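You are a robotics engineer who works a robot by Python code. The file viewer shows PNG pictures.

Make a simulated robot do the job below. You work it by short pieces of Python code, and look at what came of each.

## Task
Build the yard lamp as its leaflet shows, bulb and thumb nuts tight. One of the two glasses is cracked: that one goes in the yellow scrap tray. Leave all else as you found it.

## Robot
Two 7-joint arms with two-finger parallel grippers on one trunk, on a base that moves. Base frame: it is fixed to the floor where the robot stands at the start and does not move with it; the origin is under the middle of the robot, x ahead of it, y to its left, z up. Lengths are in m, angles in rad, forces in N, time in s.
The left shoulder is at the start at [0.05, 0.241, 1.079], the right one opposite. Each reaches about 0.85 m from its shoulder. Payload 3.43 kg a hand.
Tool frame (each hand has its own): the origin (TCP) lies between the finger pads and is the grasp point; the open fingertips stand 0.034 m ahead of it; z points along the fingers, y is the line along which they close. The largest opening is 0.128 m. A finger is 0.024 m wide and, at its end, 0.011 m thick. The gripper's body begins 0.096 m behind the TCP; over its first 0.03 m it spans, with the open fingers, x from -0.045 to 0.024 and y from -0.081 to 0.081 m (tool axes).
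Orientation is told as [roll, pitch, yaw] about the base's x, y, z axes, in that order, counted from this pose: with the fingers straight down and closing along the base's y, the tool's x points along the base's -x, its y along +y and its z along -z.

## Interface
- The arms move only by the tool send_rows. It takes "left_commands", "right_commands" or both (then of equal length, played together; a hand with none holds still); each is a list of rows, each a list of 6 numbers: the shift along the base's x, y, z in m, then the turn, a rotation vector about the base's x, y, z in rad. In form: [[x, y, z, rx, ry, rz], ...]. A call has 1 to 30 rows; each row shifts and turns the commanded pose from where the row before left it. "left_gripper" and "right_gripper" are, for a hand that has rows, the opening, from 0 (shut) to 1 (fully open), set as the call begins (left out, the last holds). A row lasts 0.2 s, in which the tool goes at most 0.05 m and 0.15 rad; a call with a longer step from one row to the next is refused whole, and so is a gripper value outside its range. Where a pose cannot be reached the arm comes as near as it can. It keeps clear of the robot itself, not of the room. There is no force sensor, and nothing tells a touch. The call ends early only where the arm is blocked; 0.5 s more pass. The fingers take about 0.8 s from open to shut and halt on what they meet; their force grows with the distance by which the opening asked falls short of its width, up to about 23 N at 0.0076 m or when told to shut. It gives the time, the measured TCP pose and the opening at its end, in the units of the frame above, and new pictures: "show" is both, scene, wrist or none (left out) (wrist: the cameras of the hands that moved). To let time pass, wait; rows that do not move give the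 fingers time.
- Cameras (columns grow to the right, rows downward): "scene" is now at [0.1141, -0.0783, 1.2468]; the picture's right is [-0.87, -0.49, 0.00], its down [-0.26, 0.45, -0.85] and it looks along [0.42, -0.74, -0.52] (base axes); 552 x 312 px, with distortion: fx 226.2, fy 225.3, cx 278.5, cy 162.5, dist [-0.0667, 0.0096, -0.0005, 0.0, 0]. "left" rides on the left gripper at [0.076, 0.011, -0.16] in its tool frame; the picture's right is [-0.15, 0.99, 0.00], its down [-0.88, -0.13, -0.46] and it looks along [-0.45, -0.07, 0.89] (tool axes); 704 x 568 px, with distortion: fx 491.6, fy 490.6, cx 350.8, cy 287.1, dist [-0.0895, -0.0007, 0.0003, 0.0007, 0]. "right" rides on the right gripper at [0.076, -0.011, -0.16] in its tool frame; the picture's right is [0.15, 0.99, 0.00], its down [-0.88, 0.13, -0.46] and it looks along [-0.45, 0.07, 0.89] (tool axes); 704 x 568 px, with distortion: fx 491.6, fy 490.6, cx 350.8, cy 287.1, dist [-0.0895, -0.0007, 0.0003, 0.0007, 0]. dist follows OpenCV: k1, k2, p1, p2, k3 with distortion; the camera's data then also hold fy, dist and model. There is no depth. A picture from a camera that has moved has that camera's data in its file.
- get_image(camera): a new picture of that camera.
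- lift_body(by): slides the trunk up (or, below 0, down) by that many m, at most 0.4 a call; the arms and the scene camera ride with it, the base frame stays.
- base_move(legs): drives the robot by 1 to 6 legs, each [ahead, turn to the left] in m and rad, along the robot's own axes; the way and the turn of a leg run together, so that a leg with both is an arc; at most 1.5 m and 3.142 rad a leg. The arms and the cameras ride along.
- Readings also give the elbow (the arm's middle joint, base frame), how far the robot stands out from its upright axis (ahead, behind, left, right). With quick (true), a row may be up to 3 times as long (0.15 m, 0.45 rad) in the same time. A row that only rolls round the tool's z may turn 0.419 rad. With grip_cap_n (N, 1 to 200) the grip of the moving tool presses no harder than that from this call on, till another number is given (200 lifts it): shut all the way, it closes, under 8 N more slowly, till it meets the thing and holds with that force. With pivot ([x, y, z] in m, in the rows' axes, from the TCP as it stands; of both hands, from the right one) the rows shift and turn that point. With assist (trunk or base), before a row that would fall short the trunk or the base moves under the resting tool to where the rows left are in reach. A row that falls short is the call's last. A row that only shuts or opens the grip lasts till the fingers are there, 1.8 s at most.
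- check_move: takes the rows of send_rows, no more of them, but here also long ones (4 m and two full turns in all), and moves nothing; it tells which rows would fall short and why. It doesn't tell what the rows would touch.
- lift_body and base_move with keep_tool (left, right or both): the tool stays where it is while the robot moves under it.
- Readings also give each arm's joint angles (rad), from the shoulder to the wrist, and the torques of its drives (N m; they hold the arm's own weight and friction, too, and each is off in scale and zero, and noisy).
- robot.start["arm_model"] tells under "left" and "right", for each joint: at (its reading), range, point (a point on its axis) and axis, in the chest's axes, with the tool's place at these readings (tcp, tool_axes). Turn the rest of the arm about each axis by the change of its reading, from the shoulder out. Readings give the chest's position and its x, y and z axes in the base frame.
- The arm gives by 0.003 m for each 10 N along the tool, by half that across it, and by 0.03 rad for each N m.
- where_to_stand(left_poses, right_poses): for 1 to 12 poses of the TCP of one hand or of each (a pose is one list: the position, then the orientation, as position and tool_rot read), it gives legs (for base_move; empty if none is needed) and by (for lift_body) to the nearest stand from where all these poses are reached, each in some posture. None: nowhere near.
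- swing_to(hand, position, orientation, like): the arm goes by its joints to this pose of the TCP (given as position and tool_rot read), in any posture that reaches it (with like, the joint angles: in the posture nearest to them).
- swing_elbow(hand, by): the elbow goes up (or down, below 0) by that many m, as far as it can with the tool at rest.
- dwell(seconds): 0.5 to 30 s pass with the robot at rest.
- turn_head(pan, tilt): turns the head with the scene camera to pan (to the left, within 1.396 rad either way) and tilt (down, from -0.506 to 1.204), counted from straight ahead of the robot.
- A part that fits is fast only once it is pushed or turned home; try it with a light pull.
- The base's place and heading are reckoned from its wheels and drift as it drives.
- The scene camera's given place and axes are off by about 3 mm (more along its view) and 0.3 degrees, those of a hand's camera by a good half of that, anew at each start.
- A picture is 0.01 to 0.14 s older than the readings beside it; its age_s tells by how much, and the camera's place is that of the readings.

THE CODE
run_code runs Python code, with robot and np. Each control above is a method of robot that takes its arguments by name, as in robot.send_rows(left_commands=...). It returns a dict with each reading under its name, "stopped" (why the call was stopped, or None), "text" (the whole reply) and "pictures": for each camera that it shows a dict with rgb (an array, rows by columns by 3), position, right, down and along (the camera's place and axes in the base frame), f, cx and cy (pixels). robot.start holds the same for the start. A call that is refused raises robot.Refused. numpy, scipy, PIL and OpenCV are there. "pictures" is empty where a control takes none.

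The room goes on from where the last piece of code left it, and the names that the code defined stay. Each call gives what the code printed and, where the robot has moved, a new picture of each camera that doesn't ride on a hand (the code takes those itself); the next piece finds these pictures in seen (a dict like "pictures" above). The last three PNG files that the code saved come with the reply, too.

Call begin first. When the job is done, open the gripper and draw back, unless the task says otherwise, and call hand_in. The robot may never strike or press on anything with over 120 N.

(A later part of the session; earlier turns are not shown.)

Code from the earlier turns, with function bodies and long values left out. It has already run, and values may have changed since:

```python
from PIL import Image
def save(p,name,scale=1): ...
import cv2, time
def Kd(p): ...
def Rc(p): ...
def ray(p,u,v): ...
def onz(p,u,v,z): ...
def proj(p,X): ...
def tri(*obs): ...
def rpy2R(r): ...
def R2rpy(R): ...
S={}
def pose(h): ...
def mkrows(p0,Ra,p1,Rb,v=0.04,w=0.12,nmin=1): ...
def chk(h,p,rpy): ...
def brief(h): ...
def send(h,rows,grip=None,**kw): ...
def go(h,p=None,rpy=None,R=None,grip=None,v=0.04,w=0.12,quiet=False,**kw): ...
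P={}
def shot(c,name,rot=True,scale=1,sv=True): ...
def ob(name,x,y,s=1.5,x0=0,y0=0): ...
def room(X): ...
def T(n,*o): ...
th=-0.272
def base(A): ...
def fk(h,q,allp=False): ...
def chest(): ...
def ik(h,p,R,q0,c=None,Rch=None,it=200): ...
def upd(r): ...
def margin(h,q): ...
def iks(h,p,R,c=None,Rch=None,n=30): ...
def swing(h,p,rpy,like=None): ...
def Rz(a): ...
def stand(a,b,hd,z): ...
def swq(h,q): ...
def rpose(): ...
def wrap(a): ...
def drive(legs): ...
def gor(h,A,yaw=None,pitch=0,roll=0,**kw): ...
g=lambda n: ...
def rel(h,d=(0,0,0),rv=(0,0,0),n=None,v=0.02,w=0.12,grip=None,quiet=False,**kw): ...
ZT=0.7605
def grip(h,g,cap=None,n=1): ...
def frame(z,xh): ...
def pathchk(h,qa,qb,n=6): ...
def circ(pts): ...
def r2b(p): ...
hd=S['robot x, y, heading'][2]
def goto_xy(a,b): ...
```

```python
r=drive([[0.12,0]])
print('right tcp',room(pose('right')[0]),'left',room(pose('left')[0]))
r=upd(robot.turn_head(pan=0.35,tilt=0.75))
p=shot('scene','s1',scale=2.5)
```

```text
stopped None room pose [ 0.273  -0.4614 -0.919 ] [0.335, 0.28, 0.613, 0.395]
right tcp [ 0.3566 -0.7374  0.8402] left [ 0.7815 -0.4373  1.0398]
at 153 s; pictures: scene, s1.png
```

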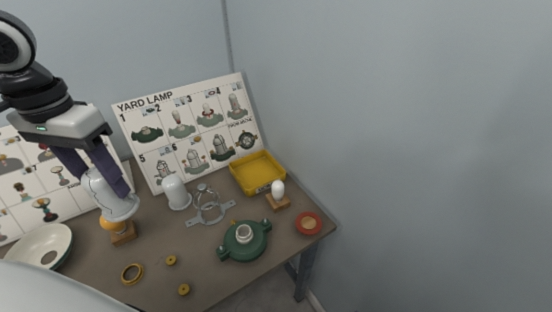

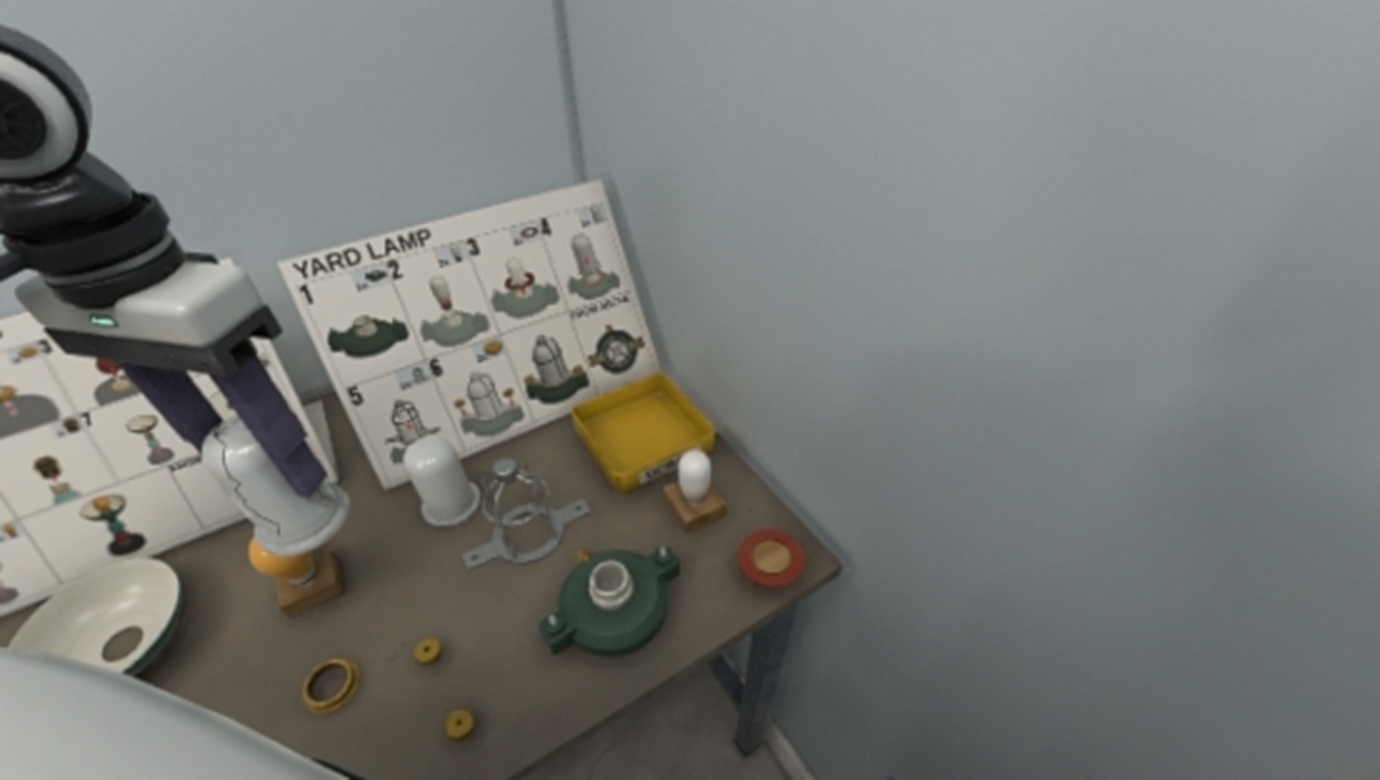

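```python
for n,x,y,z in [('corner',840,568,ZT),('nut1',459,721,0.773),('nut2',427,649,0.773),('tray',572,410,0.797),('tray',663,375,0.797),('tray',716,430,0.797),('tray',620,473,0.797)]: print(n,room(onz(*ob('s1',x,y,2.5),z)))
gor('left',[0.80,-0.66,1.02],-1.5708)
upd(robot.dwell(seconds=0.5))
shot('left','t1',scale=1.5)
gor('left',[0.85,-0.76,0.97],-1.5708)
upd(robot.dwell(seconds=0.5))
shot('left','t2',scale=1.5)
```

```text
corner [ 0.5832 -0.8859  0.7605]
nut1 [ 0.647  -0.4719  0.773 ]
nut2 [ 0.7322 -0.4642  0.773 ]
tray [ 0.9538 -0.7254  0.797 ]
tray [ 0.9512 -0.8692  0.797 ]
tray [ 0.8143 -0.8707  0.797 ]
tray [ 0.8163 -0.7293  0.797 ]
left [0.5949, -0.8501, 1.0195] [0.001, -0.005, -1.841] w 0.0578 q [1.466, 0.941, -1.203, 1.691, 1.539, -1.857, 0.084] elb [0.6744, -0.5722, 1.1715] stop None t 155.4
left [0.6112, -0.9616, 0.9713] [0.005, 0.005, -1.844] w 0.0578 q [1.457, 0.6, -1.267, 1.131, 1.374, -1.749, -0.15] elb [0.6248, -0.6666, 1.1602] stop None t 157.1
at 158 s; pictures: scene, t1.png, t2.png
```

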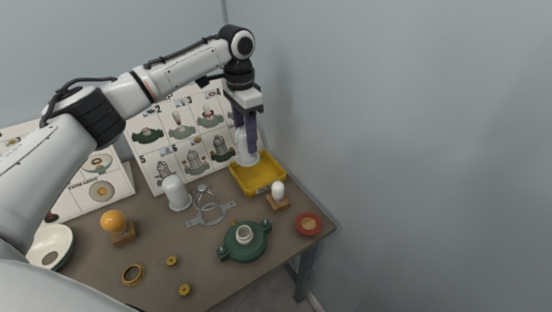

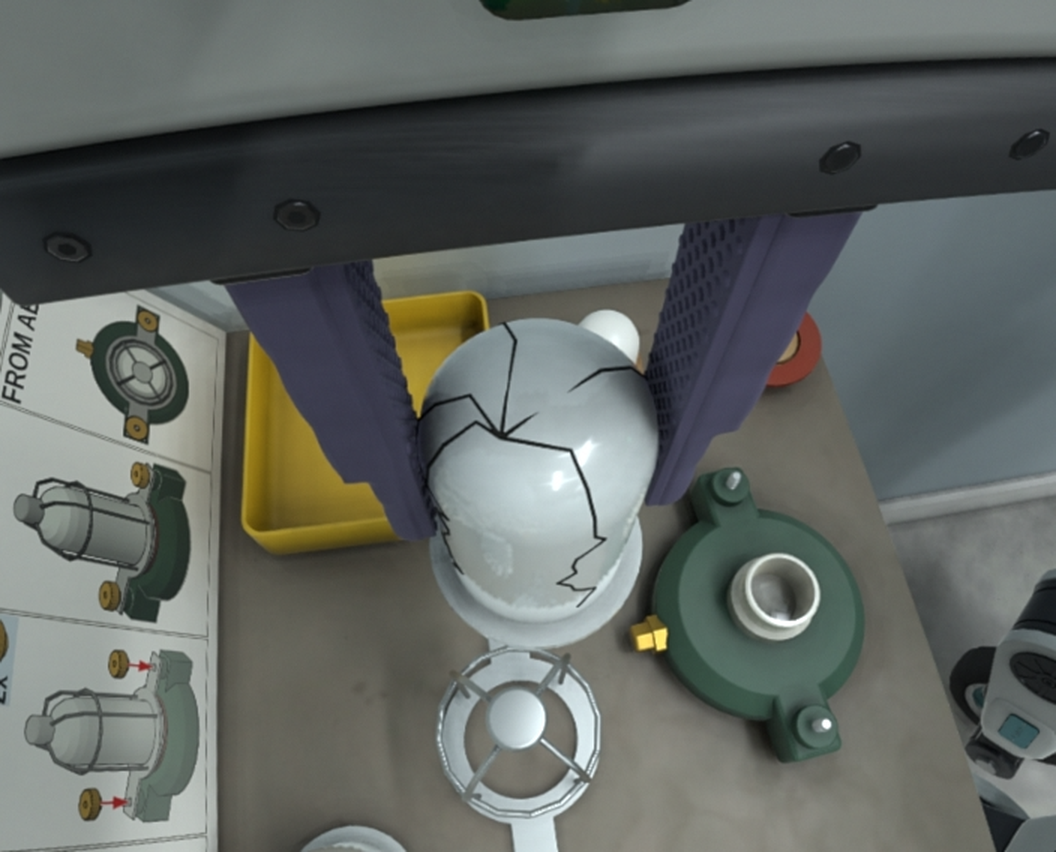

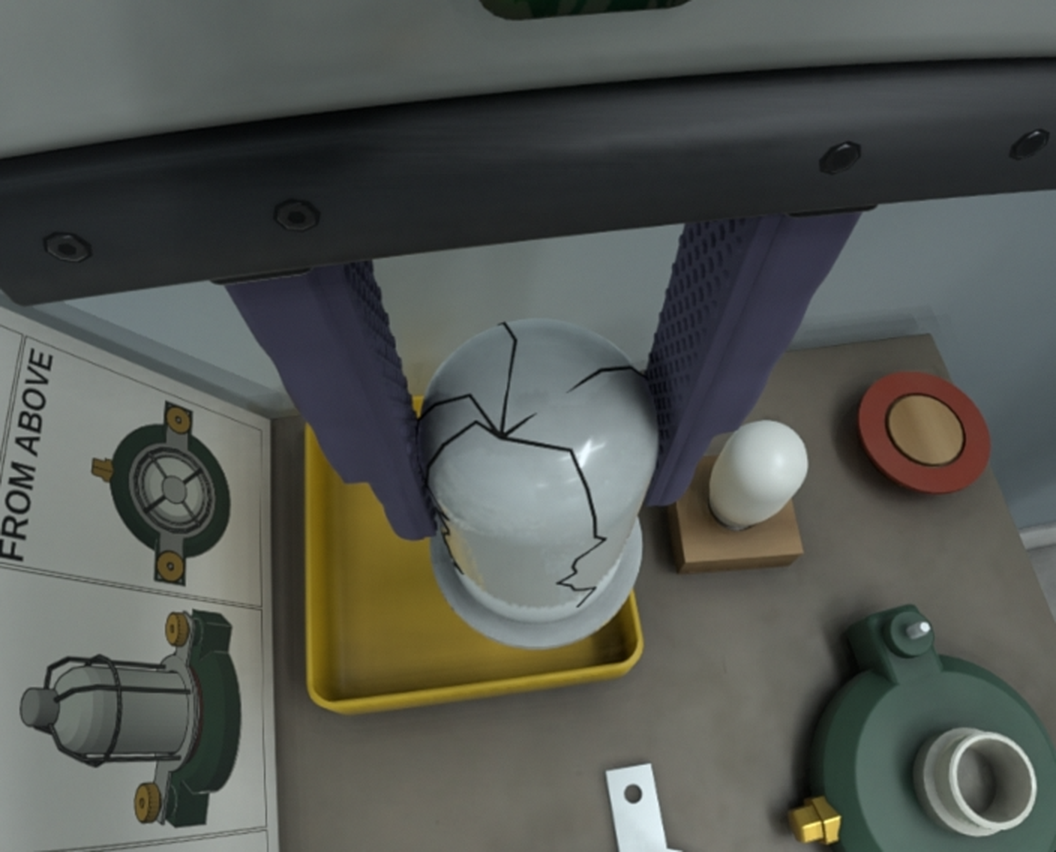

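```python
T('tray corner',ob('t1',248,530),ob('t2',314,698))
for n,x,y in [('t1',248,530),('t1',484,295),('t2',314,698),('t2',636,662),('t2',305,400)]: print(room(onz(*ob(n,x,y),0.797)))
print('table corner',room(onz(*ob('t2',931,335),ZT)), 'leaflet',room(onz(*ob('t2',272,420),ZT)))
T('studR',ob('t1',734,478),ob('t2',922,628))
T('socket',ob('t1',782,586),ob('t2',993,773))
chk('left',base([0.872,-0.79,0.845]),[0,0,-1.5708+th]);
```

```text
tray corner [ 0.7145 -0.9605  0.7962] [0.0006, 0.0006] room [ 0.9462 -0.7333  0.7962]
[ 0.9454 -0.7331  0.797 ]
[ 0.7986 -0.8713  0.797 ]
[ 0.9466 -0.733   0.797 ]
[ 0.8052 -0.728   0.797 ]
[ 0.9476 -0.8822  0.797 ]
table corner [ 0.5778 -0.8926  0.7605] leaflet [ 0.9766 -0.8934  0.7605]
studR [ 0.4615 -0.8753  0.8112] [0.0001, 0.0001] room [ 0.6797 -0.7192  0.8112]
socket [ 0.4719 -0.8131  0.8167] [0.0, 0.0] room [ 0.673  -0.6564  0.8167]
every row is in reach
at 158 s; pictures: scene
```

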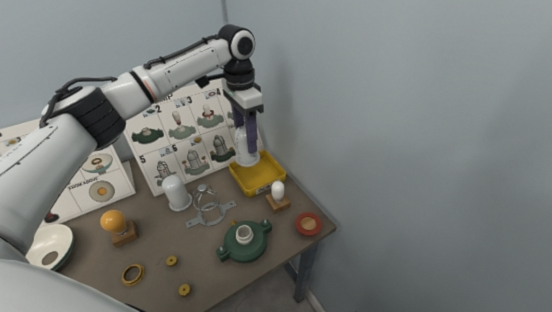

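```python
gor('left',[0.874,-0.792,0.92],-1.5708,v=0.025)
gor('left',[0.874,-0.792,0.856],-1.5708,v=0.015)
shot('left','t3',scale=1.2)
for i in range(6):
    rel('left',[0,0,-0.002])
shot('left','t4',scale=1.2)
```

```text
left [0.6293, -0.9986, 0.9183] [-0.003, -0.001, -1.843] w 0.0578 q [1.415, 0.443, -1.285, 0.787, 1.319, -1.625, -0.333] elb [0.5935, -0.7002, 1.1444] stop None t 159.2
left [0.6302, -0.9968, 0.8551] [-0.003, -0.001, -1.843] w 0.0578 q [1.34, 0.424, -1.347, 0.735, 1.34, -1.501, -0.354] elb [0.5883, -0.7017, 1.1172] stop None t 160.6
left [0.6292, -0.996, 0.8553] [-0.003, 0.001, -1.846] w 0.0578 tq [17.86, -0.09, 3.57, 1.64, -0.05, 0.1, -0.03] 
left [0.6304, -0.9958, 0.8525] [-0.005, 0.001, -1.843] w 0.0578 tq [18.28, 0.29, 4.15, 1.84, -0.04, 0.12, 0.05] 
left [0.631, -0.9956, 0.8504] [-0.005, 0.001, -1.843] w 0.0578 tq [18.15, 0.03, 4.16, 0.97, 0.0, 0.08, 0.03] 
left [0.6298, -0.9961, 0.8499] [-0.005, 0.001, -1.843] w 0.0578 tq [17.81, -0.47, 3.34, 1.07, -0.13, 0.12, 0.0] 
left [0.6302, -0.9963, 0.8481] [-0.005, 0.001, -1.843] w 0.0578 tq [18.15, -0.45, 3.65, 1.62, -0.07, 0.09, 0.03] 
left [0.6301, -0.9963, 0.848] [-0.003, -0.001, -1.843] w 0.0578 tq [15.44, 0.36, 3.24, 1.97, -0.14, 0.34, 0.07]
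at 164 s; pictures: scene, t3.png, t4.png
```

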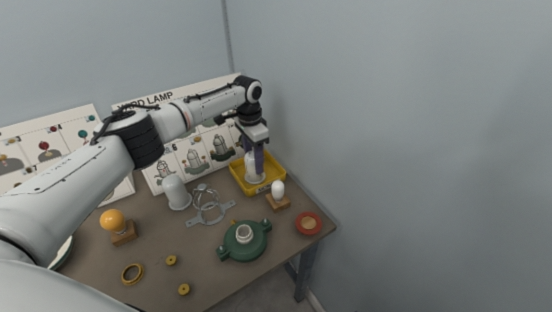

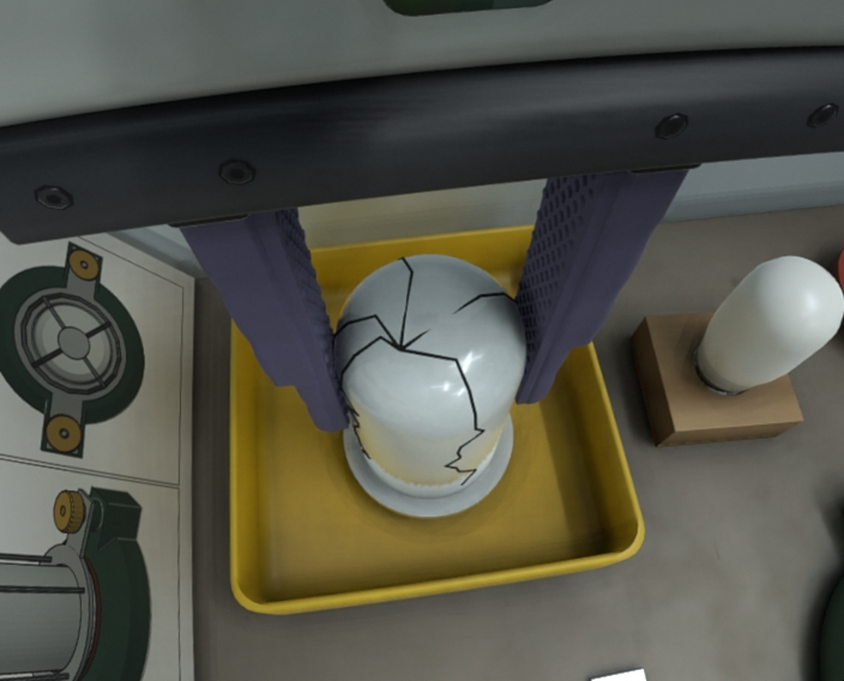

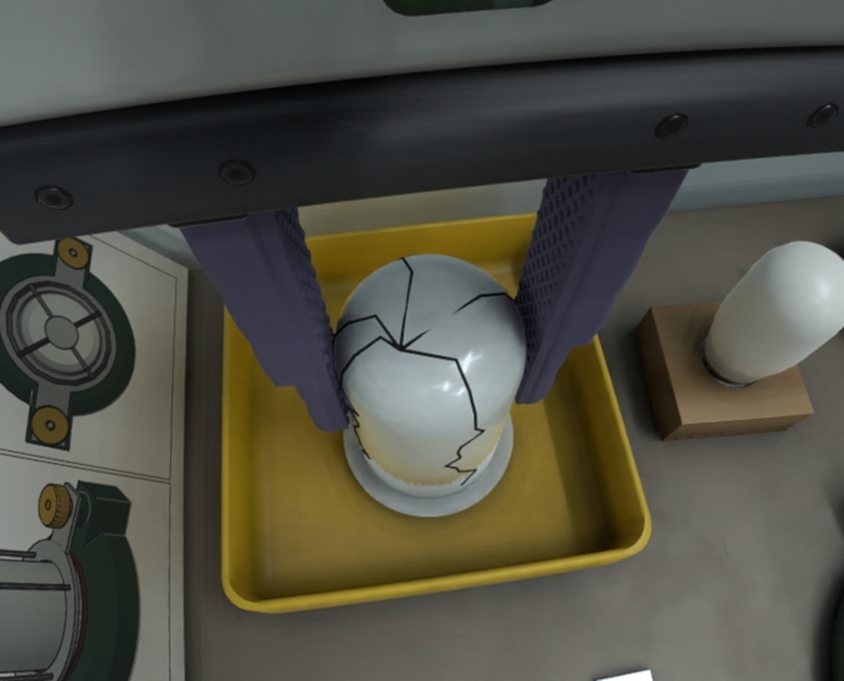

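```python
rel('left',[0,0,0.002])
grip('left',0.085/0.128,cap=200,n=3)
rel('left',[0,0,0.11],v=0.025)
shot('left','t5',scale=1.0)
gor('left',[0.76,-0.70,0.98],-1.5708,grip=1)
gor('left',[0.673,-0.63,0.93],-1.5708)
upd(robot.dwell(seconds=0.5))
POSE={}
def shot(c,name,rot=True,scale=1,sv=True):
    p=robot.get_image(camera=c)['pictures'][c]; P[name]=p
    if c!='scene': POSE[name]=pose(c)
    if sv:
        im=Image.fromarray(np.asarray(p['rgb']).astype(np.uint8))
        if c=='left' and rot: im=im.rotate(180)
        if scale!=1: im=im.resize((int(im.width*scale),int(im.height*scale)),Image.LANCZOS)
        im.save(name+'.png')
    return p
shot('left','b0',scale=1.5)
print(S)
```

```text
left [0.6302, -0.9963, 0.8481] [-0.005, -0.001, -1.843] w 0.0578 tq [17.26, 0.75, 3.73, 1.19, -0.11, -0.18, 0.03] 
left width 0.0844 [0.6306, -0.9962, 0.8481]
left [0.63, -0.997, 0.9579] [-0.003, 0.001, -1.843] w 0.0844 tq [17.64, -0.52, 4.3, 0.86, -0.08, -0.04, 0.04] 
left [0.5458, -0.8803, 0.9773] [0.006, -0.005, -1.844] w 0.1279 q [1.405, 0.813, -1.25, 1.693, 1.475, -1.778, 0.201] elb [0.6607, -0.6069, 1.1519] stop None t 168.6
left [0.4763, -0.7864, 0.9307] [0.001, 0.0, -1.844] w 0.1279 q [1.292, 0.956, -1.297, 2.155, 1.461, -1.695, 0.52] elb [0.6753, -0.5616, 1.1314] stop None t 169.9
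{'stopped': None, 'taken': '', 'clock': 170.4, 'left_position': [0.4766, -0.7867, 0.9307], 'left_tool_rot': [-0.004, 0.001, -1.843], 'left_width': 0.1279, 'left_joint angles': [1.292, 0.955, -1.295, 2.15, 1.464, -1.696, 0.517], 'left_joint torques': [10.85, 0.59, 4.89, 0.47, -0.04, 0.13, 0.02], 'left_elbow': [0.6753, -0.5616, 1.1314], 'right_position': [0.1454, -0.8064, 0.8404], 'right_tool_rot': [0.021, 1.471, 2.916], 'right_width': 0.0, 'right_joint angles': [-0.801, 0.312, -0.012, 2.131, -1.229, 0.773, -1.845], 'right_joint torques': [-2.59, 1.38, 1.41, 6.19, 0.86, 0.38, -0.01], 'right_elbow': [-0.2278, -0.506, 0.9579], 'trunk travel left (down, up)': [-0.351, 0.05], 'robot x, y, heading': [0.135, -0.5212, -1.192], 'stands out': [0.433, 0.28, 0.547, 0.394], 'chest position': [0.1383, -0.5206, 1.1789], 'chest axes': [[0.3684, -0.9297, 0.0], [0.9297, 0.3684, 0.0], [0.0, 0.0, 1.0]], 'head pan, tilt': [0.351, 0.75]}
at 170 s; pictures: scene, t5.png, b0.png
```

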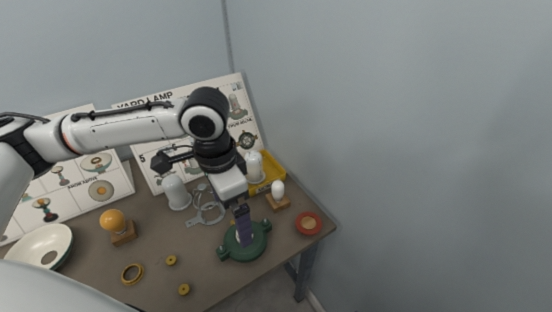

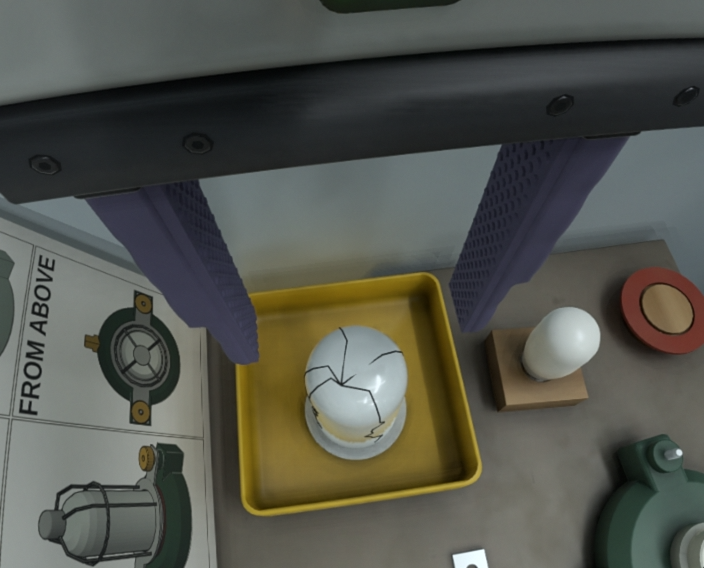

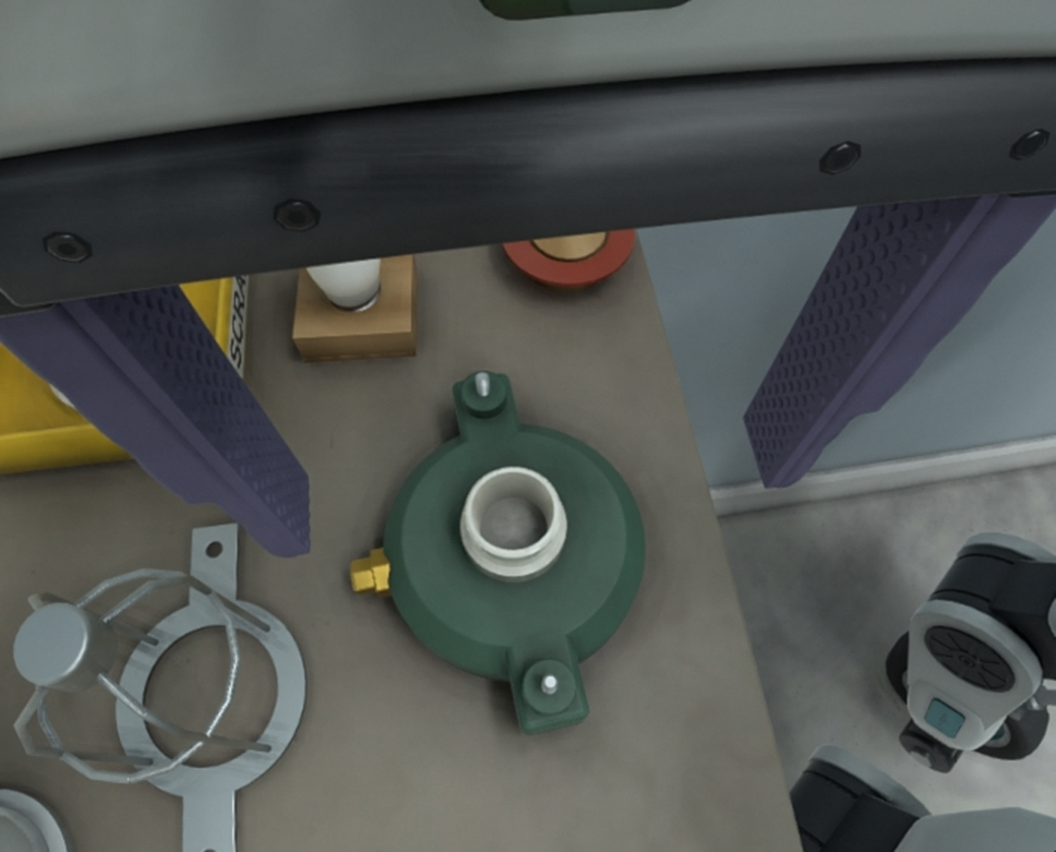

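```python
def yawof(h): return S[h+'_tool_rot'][2]-th
def roll(h,dyaw,dz=0,step=0.35,grip=None,quiet=True,**kw):
    n=max(1,int(np.ceil(abs(dyaw)/step)))
    return rel(h,[0,0,dz],[0,0,dyaw],n=n,grip=grip,quiet=quiet,**kw)
gor('left',[0.673,-0.655,0.925],-1.5708)
names=[]
roll('left',2.35,step=0.14)
for k in range(8):
    upd(robot.dwell(seconds=0.6)); n=f'c{k}'; shot('left',n,sv=False); names.append(n); brief('left')
    if k<7: roll('left',-0.785,step=0.14)
def disp(n): 
    a=P[n]['rgb']; return a[::-1,::-1] if n not in RIGHT and a.shape[1]==704 else a
RIGHT=set()
M=np.vstack([np.hstack([disp(n)[130:568,100:640] for n in names[i:i+3]]+[np.zeros((438,540,3),np.uint8)]*(3-len(names[i:i+3]))) for i in (0,3,6)])
Image.fromarray(M).save('ring.png')
```

```text
left [0.4733, -0.8103, 0.9245] [-0.003, 0.006, -1.844] w 0.1279 q [1.292, 0.881, -1.307, 2.061, 1.442, -1.696, 0.497] elb [0.668, -0.5855, 1.1268] stop None t 171.0
left [0.4728, -0.81, 0.9245] [0.005, 0.0, 0.505] w 0.1279 q [1.213, 0.867, -1.211, 2.065, 1.41, -1.749, 2.841] elb [0.6637, -0.5836, 1.1093] stop None t 175.6
left [0.4725, -0.8108, 0.9247] [0.004, -0.002, -0.277] w 0.1279 q [1.255, 0.874, -1.253, 2.066, 1.428, -1.73, 2.065] elb [0.6643, -0.5858, 1.1204] stop None t 178.0
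left [0.4727, -0.8104, 0.926] [0.001, 0.001, -1.067] w 0.1279 q [1.264, 0.878, -1.267, 2.068, 1.429, -1.721, 1.278] elb [0.6672, -0.5828, 1.1209] stop None t 180.1
left [0.4724, -0.8102, 0.926] [-0.001, -0.002, -1.851] w 0.1279 q [1.299, 0.883, -1.302, 2.07, 1.447, -1.702, 0.497] elb [0.6665, -0.5847, 1.124] stop None t 182.2
left [0.4728, -0.809, 0.925] [-0.002, 0.0, -2.637] w 0.1279 q [1.309, 0.888, -1.328, 2.07, 1.447, -1.681, -0.29] elb [0.6645, -0.5841, 1.1325] stop None t 184.3
left [0.4723, -0.8116, 0.9253] [0.002, 0.001, 2.862] w 0.1279 q [1.356, 0.894, -1.372, 2.07, 1.464, -1.66, -1.068] elb [0.6697, -0.5842, 1.1366] stop None t 186.6
left [0.4722, -0.8115, 0.9253] [-0.002, 0.003, 2.075] w 0.1279 q [1.358, 0.894, -1.375, 2.07, 1.466, -1.658, -1.855] elb [0.6698, -0.5879, 1.1366] stop None t 188.9
left [0.4731, -0.8107, 0.9253] [0.001, 0.002, 1.291] w 0.1279 q [1.374, 0.897, -1.398, 2.07, 1.471, -1.646, -2.639] elb [0.6682, -0.5838, 1.1423] stop None t 191.1
at 191 s; pictures: scene, ring.png
```

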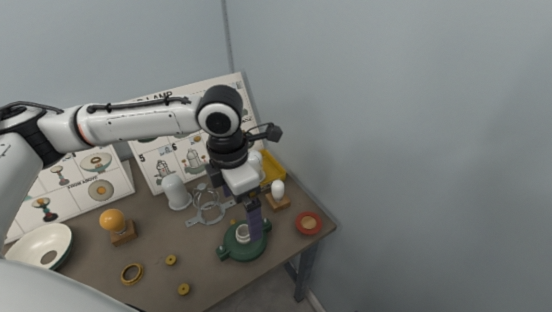

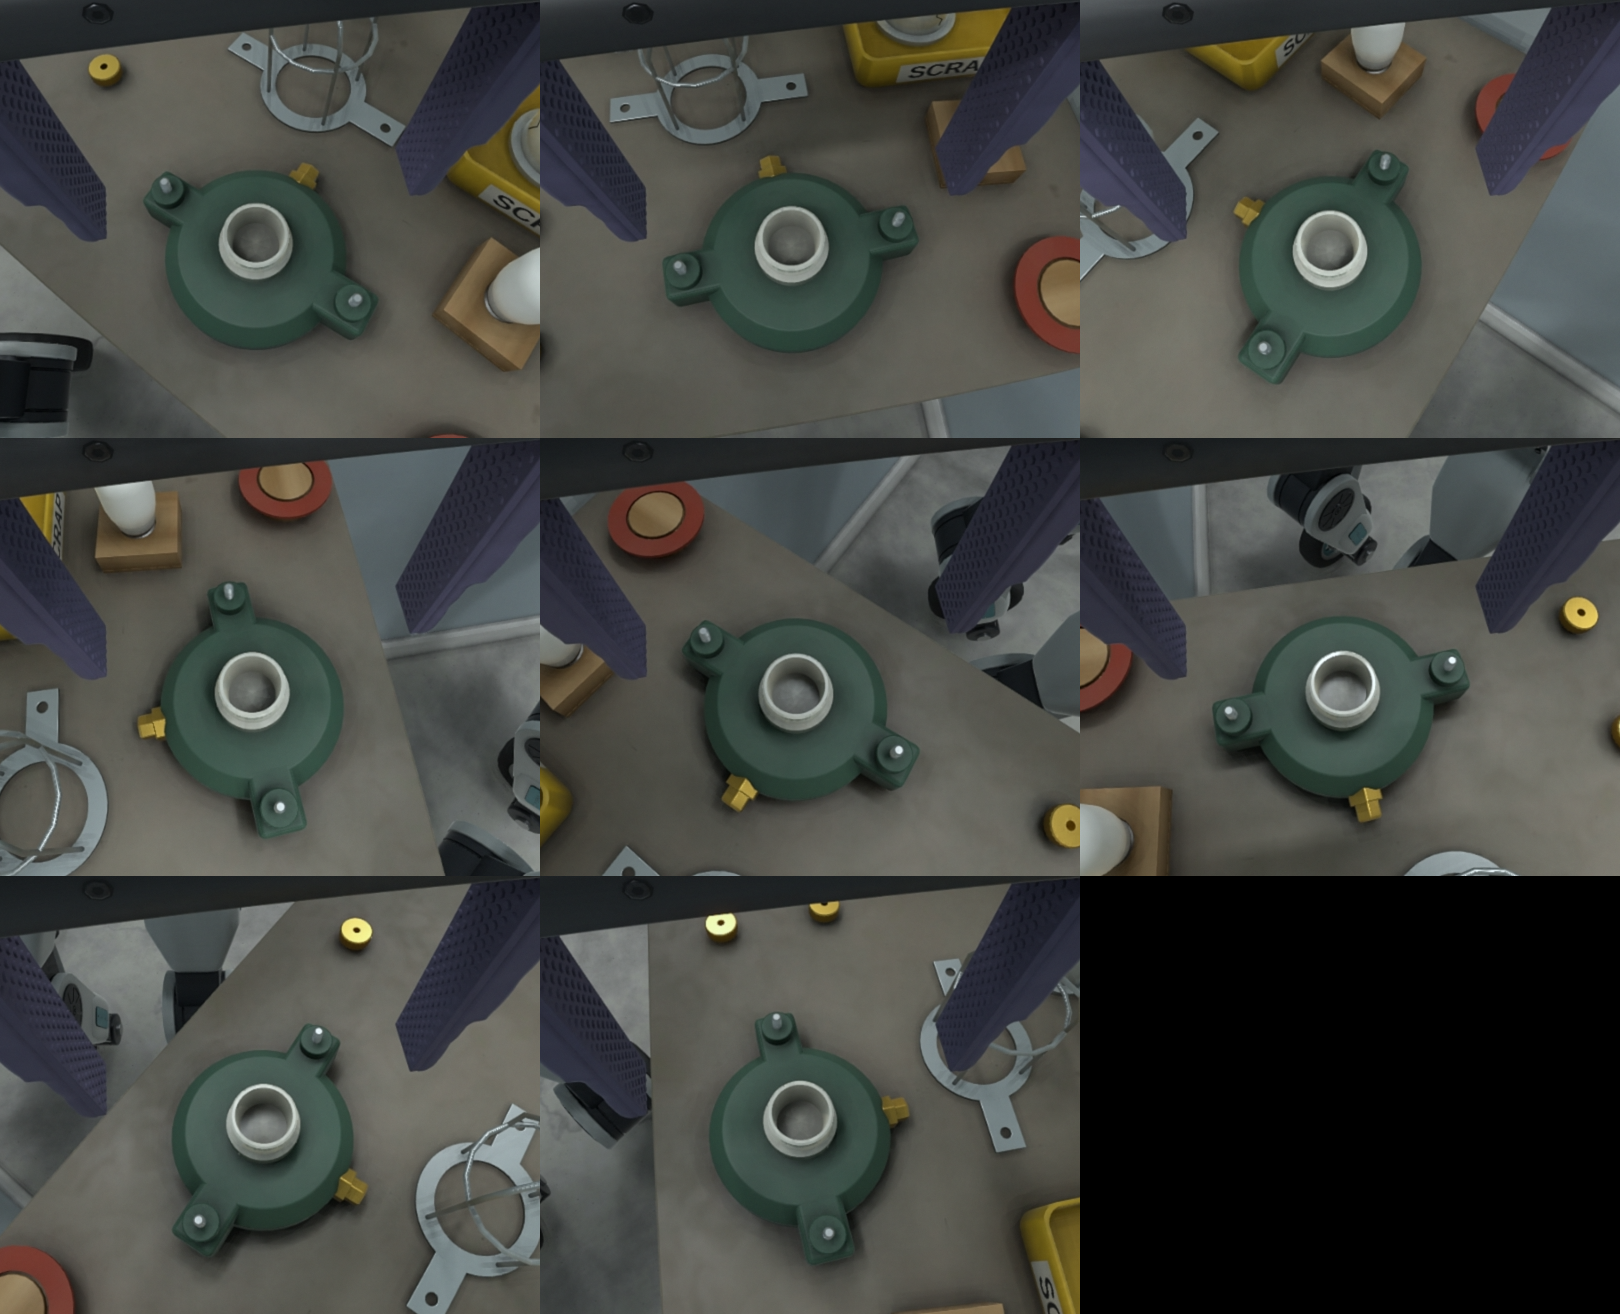

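```python
def dproj(n,X):
    uv=proj(P[n],X)
    return np.array([703,567])-uv if (n not in RIGHT and P[n]['rgb'].shape[1]==704) else uv
def dob(n,x,y):
    return (P[n],703-x,567-y) if (n not in RIGHT and P[n]['rgb'].shape[1]==704) else (P[n],x,y)
def crop(n,c,half=16,s=8,marks=(),curves=(),gain=1.0):
    a=np.ascontiguousarray(disp(n)); 
    Mx=np.array([[s,0,(half-c[0])*s],[0,s,(half-c[1])*s]],float)
    im=cv2.warpAffine(a,Mx,(int(2*half*s),int(2*half*s)),flags=cv2.INTER_CUBIC)
    if gain!=1: im=np.clip(im.astype(float)*gain,0,255).astype(np.uint8)
    for m in marks:
        q=(np.array(m)-c+half)*s; cv2.drawMarker(im,(int(round(q[0])),int(round(q[1]))),(255,0,0),cv2.MARKER_CROSS,9,1)
    for cu in curves:
        for m in cu:
            q=(np.array(m)-c+half)*s; cv2.circle(im,(int(round(q[0])),int(round(q[1]))),1,(255,0,0),-1)
    return im
raw={'SL':[(165,183),(679,266),(1264,348),(280,806),(898,750),(1451,660),(318,1031),(776,1018)],
     'SR':[(357,298),(899,215),(1385,158),(229,588),(703,632),(1229,711),(199,1221),(828,1233)],
     'SO':[(255,235),(791,238),(1330,242),(252,683),(796,685),(1343,683),(263,1116),(800,1113)]}
OBS={}
for k,v in raw.items():
    for i,(x,y) in enumerate(v): OBS[(k,f'c{i}')]=np.array([x-540*(i%3)+100,y-438*(i//3)+130],float)
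rows=[np.hstack([crop(f'c{i}',OBS[(k,f'c{i}')],12,8,[OBS[(k,f'c{i}')]]) for i in range(8)]) for k in ('SL','SR')]
rows.append(np.hstack([crop(f'c{i}',OBS[('SO',f'c{i}')],48,4,[OBS[('SO',f'c{i}')]]) for i in range(4)]))
rows.append(np.hstack([crop(f'c{i}',OBS[('SO',f'c{i}')],48,4,[OBS[('SO',f'c{i}')]]) for i in range(4,8)]))
Image.fromarray(np.vstack(rows)).save('z.png')
for k in raw: T(k,*[dob(f'c{i}',*OBS[(k,f'c{i}')]) for i in range(8)])
```

```text
SL [ 0.4882 -0.7468  0.8202] [0.0033, 0.0026, 0.0012, 0.0018, 0.0024, 0.0027, 0.0017, 0.0014] room [ 0.6709 -0.5882  0.8202]
SR [ 0.4634 -0.8704  0.8199] [0.0025, 0.0021, 0.0009, 0.0025, 0.0023, 0.0023, 0.0018, 0.0008] room [ 0.6802 -0.7139  0.8199]
SO [ 0.4757 -0.8087  0.8259] [0.0023, 0.002, 0.0012, 0.002, 0.0026, 0.0028, 0.0015, 0.0013] room [ 0.6754 -0.6511  0.8259]
at 191 s; pictures: z.png
```

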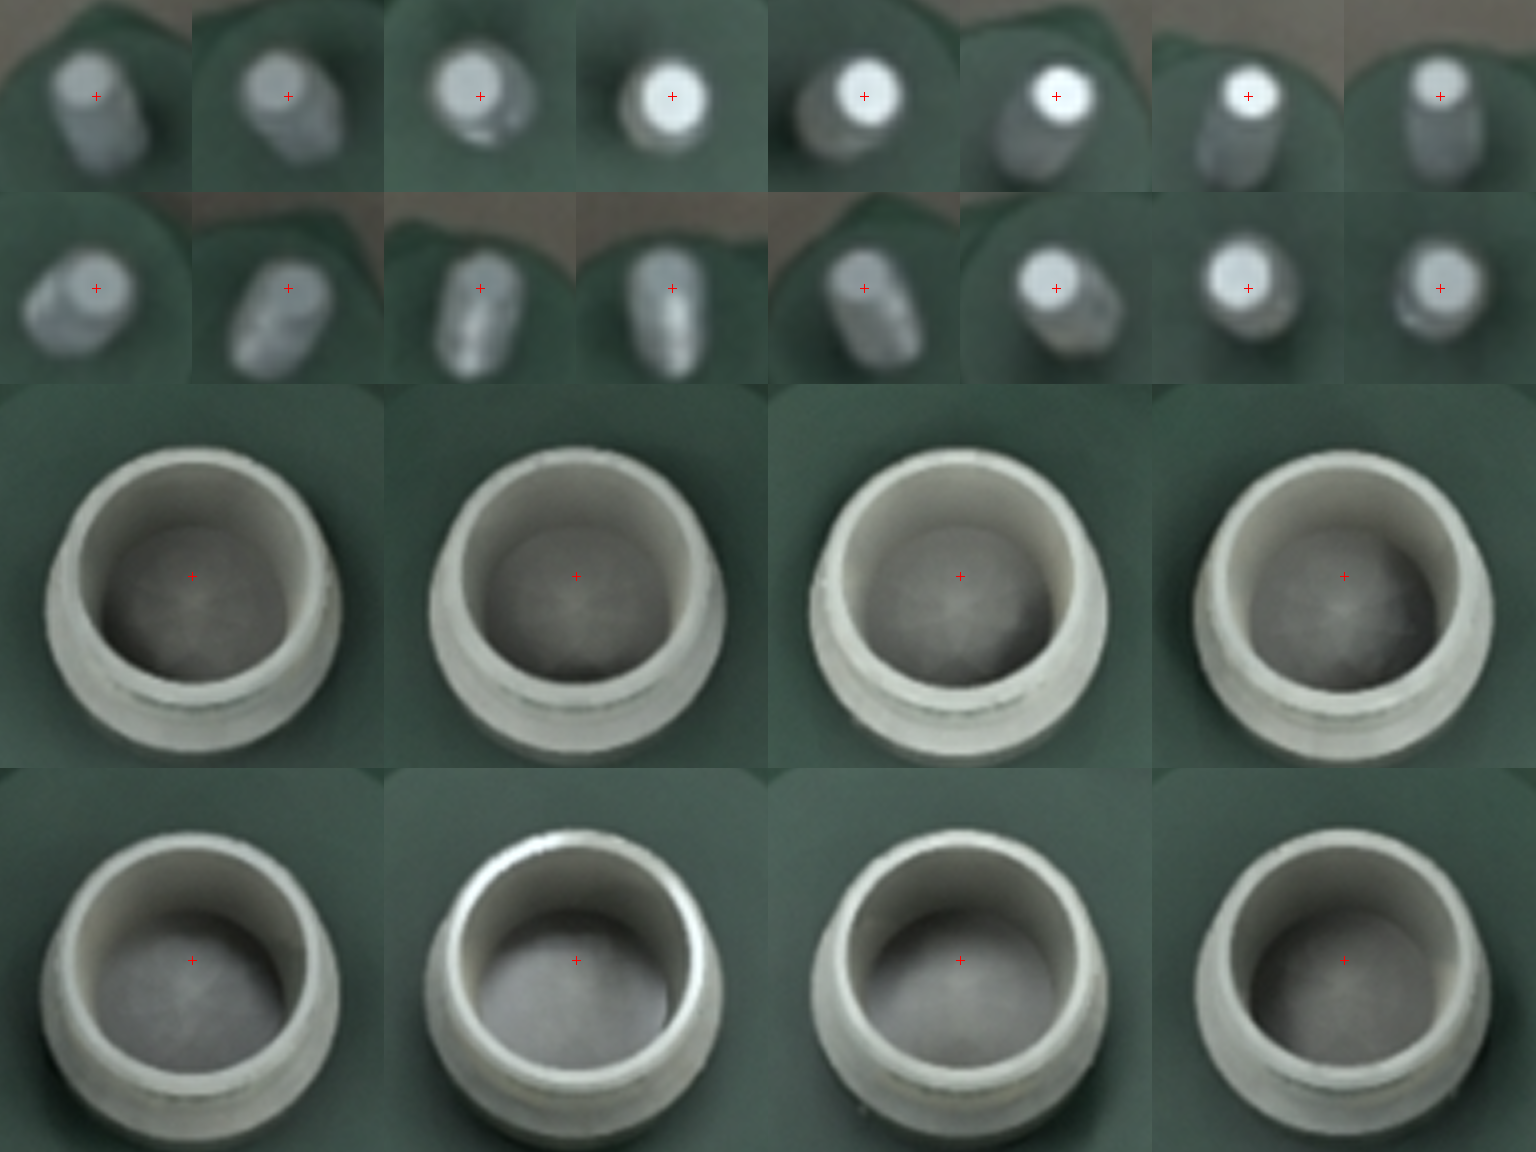

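```python
off={'SL':[(-1.25,-2.1),(-1.5,-1.75),(-1.25,-1.25),(0.25,0.25),(0.5,-0.4),(0.75,-0.25),(0.4,-0.5),(0,-1.75)],
'SR':[(0.5,-0.6),(1,0.1),(0.6,-1.4),(-0.9,-2),(-0.5,-1.5),(-0.75,-1.1),(-1,-1.6),(0.5,-0.9)],
'SO':[(0.5,-0.75),(0.25,-0.6),(-0.25,0),(-0.1,0.75),(-0.25,0.25),(-0.25,-0.75),(0.4,-1),(-0.25,-1.25)]}
for k in off:
    for i in range(8): OBS[(k,f'c{i}')]=OBS[(k,f'c{i}')]+off[k][i]
roll('left',1.57,step=0.14)
def view(n,A,yaw,pitch=0,rl=0):
    gor('left',A,yaw,pitch,rl,quiet=True); upd(robot.dwell(seconds=0.6)); shot('left',n,sv=False); names.append(n); brief('left')
view('d0',[0.70,-0.60,0.97],-3.14)
view('d1',[0.70,-0.56,0.97],-1.57)
view('d2',[0.70,-0.60,1.03],-1.57)
view('d3',[0.72,-0.58,0.97],0)
view('d4',[0.68,-0.60,0.95],-0.8,-0.3)
view('d5',[0.673,-0.655,0.875],-0.8)
view('d6',[0.673,-0.655,0.875],-2.4)
view('d7',[0.69,-0.74,0.95],-1.57)
nm=names[8:]
M=np.vstack([np.hstack([disp(n)[130:568,100:640] for n in nm[i:i+3]]+[np.zeros((438,540,3),np.uint8)]*(3-len(nm[i:i+3]))) for i in (0,3,6)])
Image.fromarray(M).save('ring.png')
```

```text
left [0.5123, -0.7672, 0.9693] [0.002, 0.001, 2.872] w 0.1279 q [1.381, 1.094, -1.272, 2.176, 1.569, -1.724, -1.15] elb [0.6844, -0.5253, 1.1614] stop None t 195.3
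left [0.5256, -0.7271, 0.9703] [0.0, -0.005, -1.839] w 0.1279 q [1.41, 1.248, -1.283, 2.285, 1.62, -1.703, 0.386] elb [0.6899, -0.4795, 1.1654] stop None t 199.2
left [0.5114, -0.7677, 1.0305] [-0.002, 0.008, -1.847] w 0.1279 q [1.532, 1.054, -1.213, 2.124, 1.737, -1.862, 0.436] elb [0.6856, -0.5364, 1.1759] stop None t 200.7
left [0.5379, -0.7517, 0.9697] [0.006, -0.007, -0.267] w 0.1279 q [1.41, 1.19, -1.292, 2.182, 1.593, -1.717, 1.911] elb [0.6914, -0.4926, 1.1621] stop None t 204.4
left [0.4942, -0.7612, 0.9491] [-0.003, -0.293, -1.077] w 0.1279 q [1.346, 1.169, -1.361, 2.473, 1.23, -1.588, 1.398] elb [0.6918, -0.5023, 1.1558] stop None t 207.0
left [0.4733, -0.8124, 0.8759] [0.001, -0.001, -1.07] w 0.1279 q [1.309, 0.892, -1.491, 2.039, 1.368, -1.532, 1.269] elb [0.6672, -0.5806, 1.1261] stop None t 208.6
left [0.4715, -0.8115, 0.8745] [-0.003, -0.002, -2.671] w 0.1279 q [1.351, 0.888, -1.55, 2.037, 1.382, -1.499, -0.323] elb [0.6667, -0.5851, 1.1351] stop None t 212.4
left [0.4653, -0.8982, 0.9503] [-0.003, 0.002, -1.844] w 0.1279 q [1.477, 0.658, -1.435, 1.714, 1.51, -1.658, 0.398] elb [0.6361, -0.6496, 1.1618] stop None t 214.8
at 215 s; pictures: scene, ring.png
```

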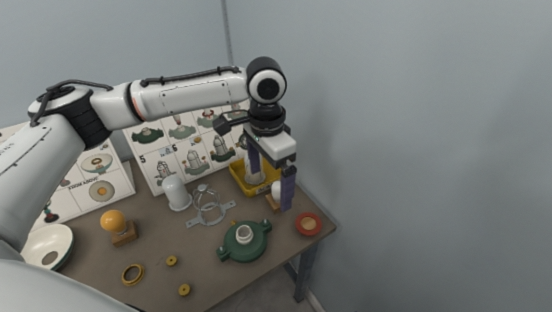

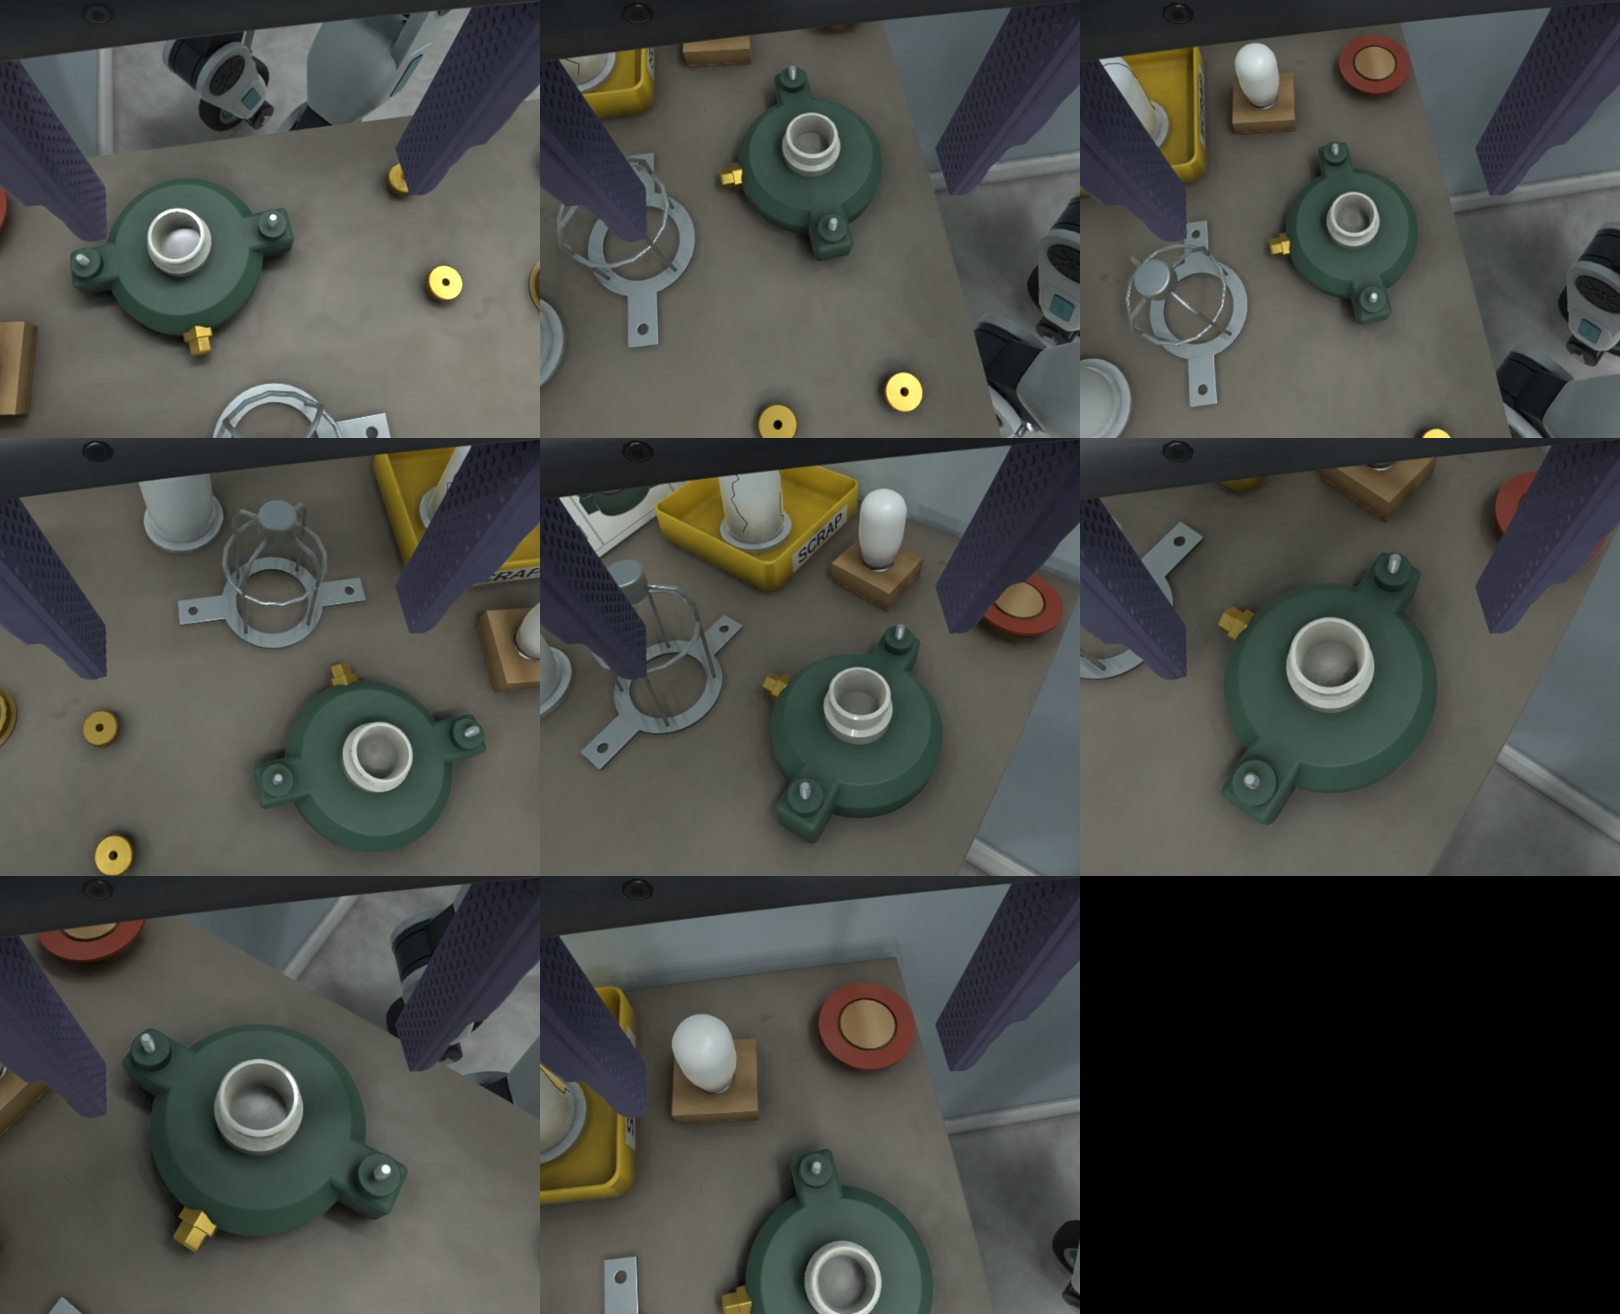

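```python
def addm(k,pre,lst):
    for i,v in enumerate(lst):
        if v is not None: OBS[(k,f'{pre}{i}')]=np.array([v[0]-540*(i%3)+100,v[1]-438*(i//3)+130],float)
addm('SL','d',[(273,217),(833,222),(1374,296),(277,779),(805,788),(1249,780),(385,1170),None])
addm('SR','d',[(80,258),(792,70),(1335,146),(474,732),(899,629),(1395,559),(146,1039),(816,1166)])
addm('SO','d',[(177,235),(812,135),(1353,214),(381,752),(860,691),(1330,651),(258,1097),(844,1279)])
addm('HL','c',[(246,46),(625,107),None,None,None,None,None,(950,971)])
addm('HR','c',[(385,127),(790,86),(1198,134),(41,706),None,None,(431,1298),(1005,1132)])
addm('HL','d',[(372,432),(642,329),(1202,389),(192,610),(602,748),None,None,None])
addm('HR','d',[None,None,(1195,233),(349,590),(724,629),(1179,541),None,(620,1276)])
addm('N1','c',[None,None,None,None,(1070,825),(1581,613),(356,930),(720,922)])
addm('N2','c',[(103,66),None,None,None,None,None,None,None])
addm('N1','d',[None,(904,391),None,(113,855),None,None,None,None])
addm('N2','d',[(445,282),(777,424),None,(99,727),None,None,None,None])
def refine_dark(n,c,r=8):
    g=cv2.cvtColor(np.ascontiguousarray(disp(n)),cv2.COLOR_RGB2GRAY).astype(np.float32)
    for it in range(3):
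        s=6; Mx=np.array([[s,0,(r-c[0])*s],[0,s,(r-c[1])*s]],float)
        z=cv2.warpAffine(g,Mx,(2*r*s+1,2*r*s+1),flags=cv2.INTER_CUBIC,borderMode=cv2.BORDER_REPLICATE)
        yy,xx=np.mgrid[-r*s:r*s+1,-r*s:r*s+1]/s; rr=np.hypot(xx,yy)
        hi=np.median(z[(rr>r-1)&(rr<r)]); lo=np.median(z[rr<2]); m=((z<(hi+lo)/2)&(rr<r-0.5)).astype(np.uint8)
        c=c+np.array([xx[m>0].mean(),yy[m>0].mean()])
    return c
for (k,n) in list(OBS):
    if k[0] in 'HN': OBS[(k,n)]=refine_dark(n,OBS[(k,n)],9 if k[0]=='H' else 7)
def tile(ims,w):
    h=ims[0].shape; ims=ims+[np.zeros(h,np.uint8)]*((-len(ims))%w)
    return np.vstack([np.hstack(ims[i:i+w]) for i in range(0,len(ims),w)])
blank=np.zeros((192,192,3),np.uint8)
rows=[np.hstack([crop(f'd{i}',OBS[(k,f'd{i}')],12,8,[OBS[(k,f'd{i}')]]) if (k,f'd{i}') in OBS else blank for i in range(8)]) for k in ('SL','SR')]
rows.append(tile([crop(f'd{i}',OBS[('SO',f'd{i}')],48,4,[OBS[('SO',f'd{i}')]]) for i in range(8)],4))
Image.fromarray(np.vstack(rows)).save('z.png')
Image.fromarray(tile([crop(n,c,12,6,[c]) for (k,n),c in OBS.items() if k[0] in 'HN'],10)).save('z2.png')
```

```text
at 215 s; pictures: z.png, z2.png
```

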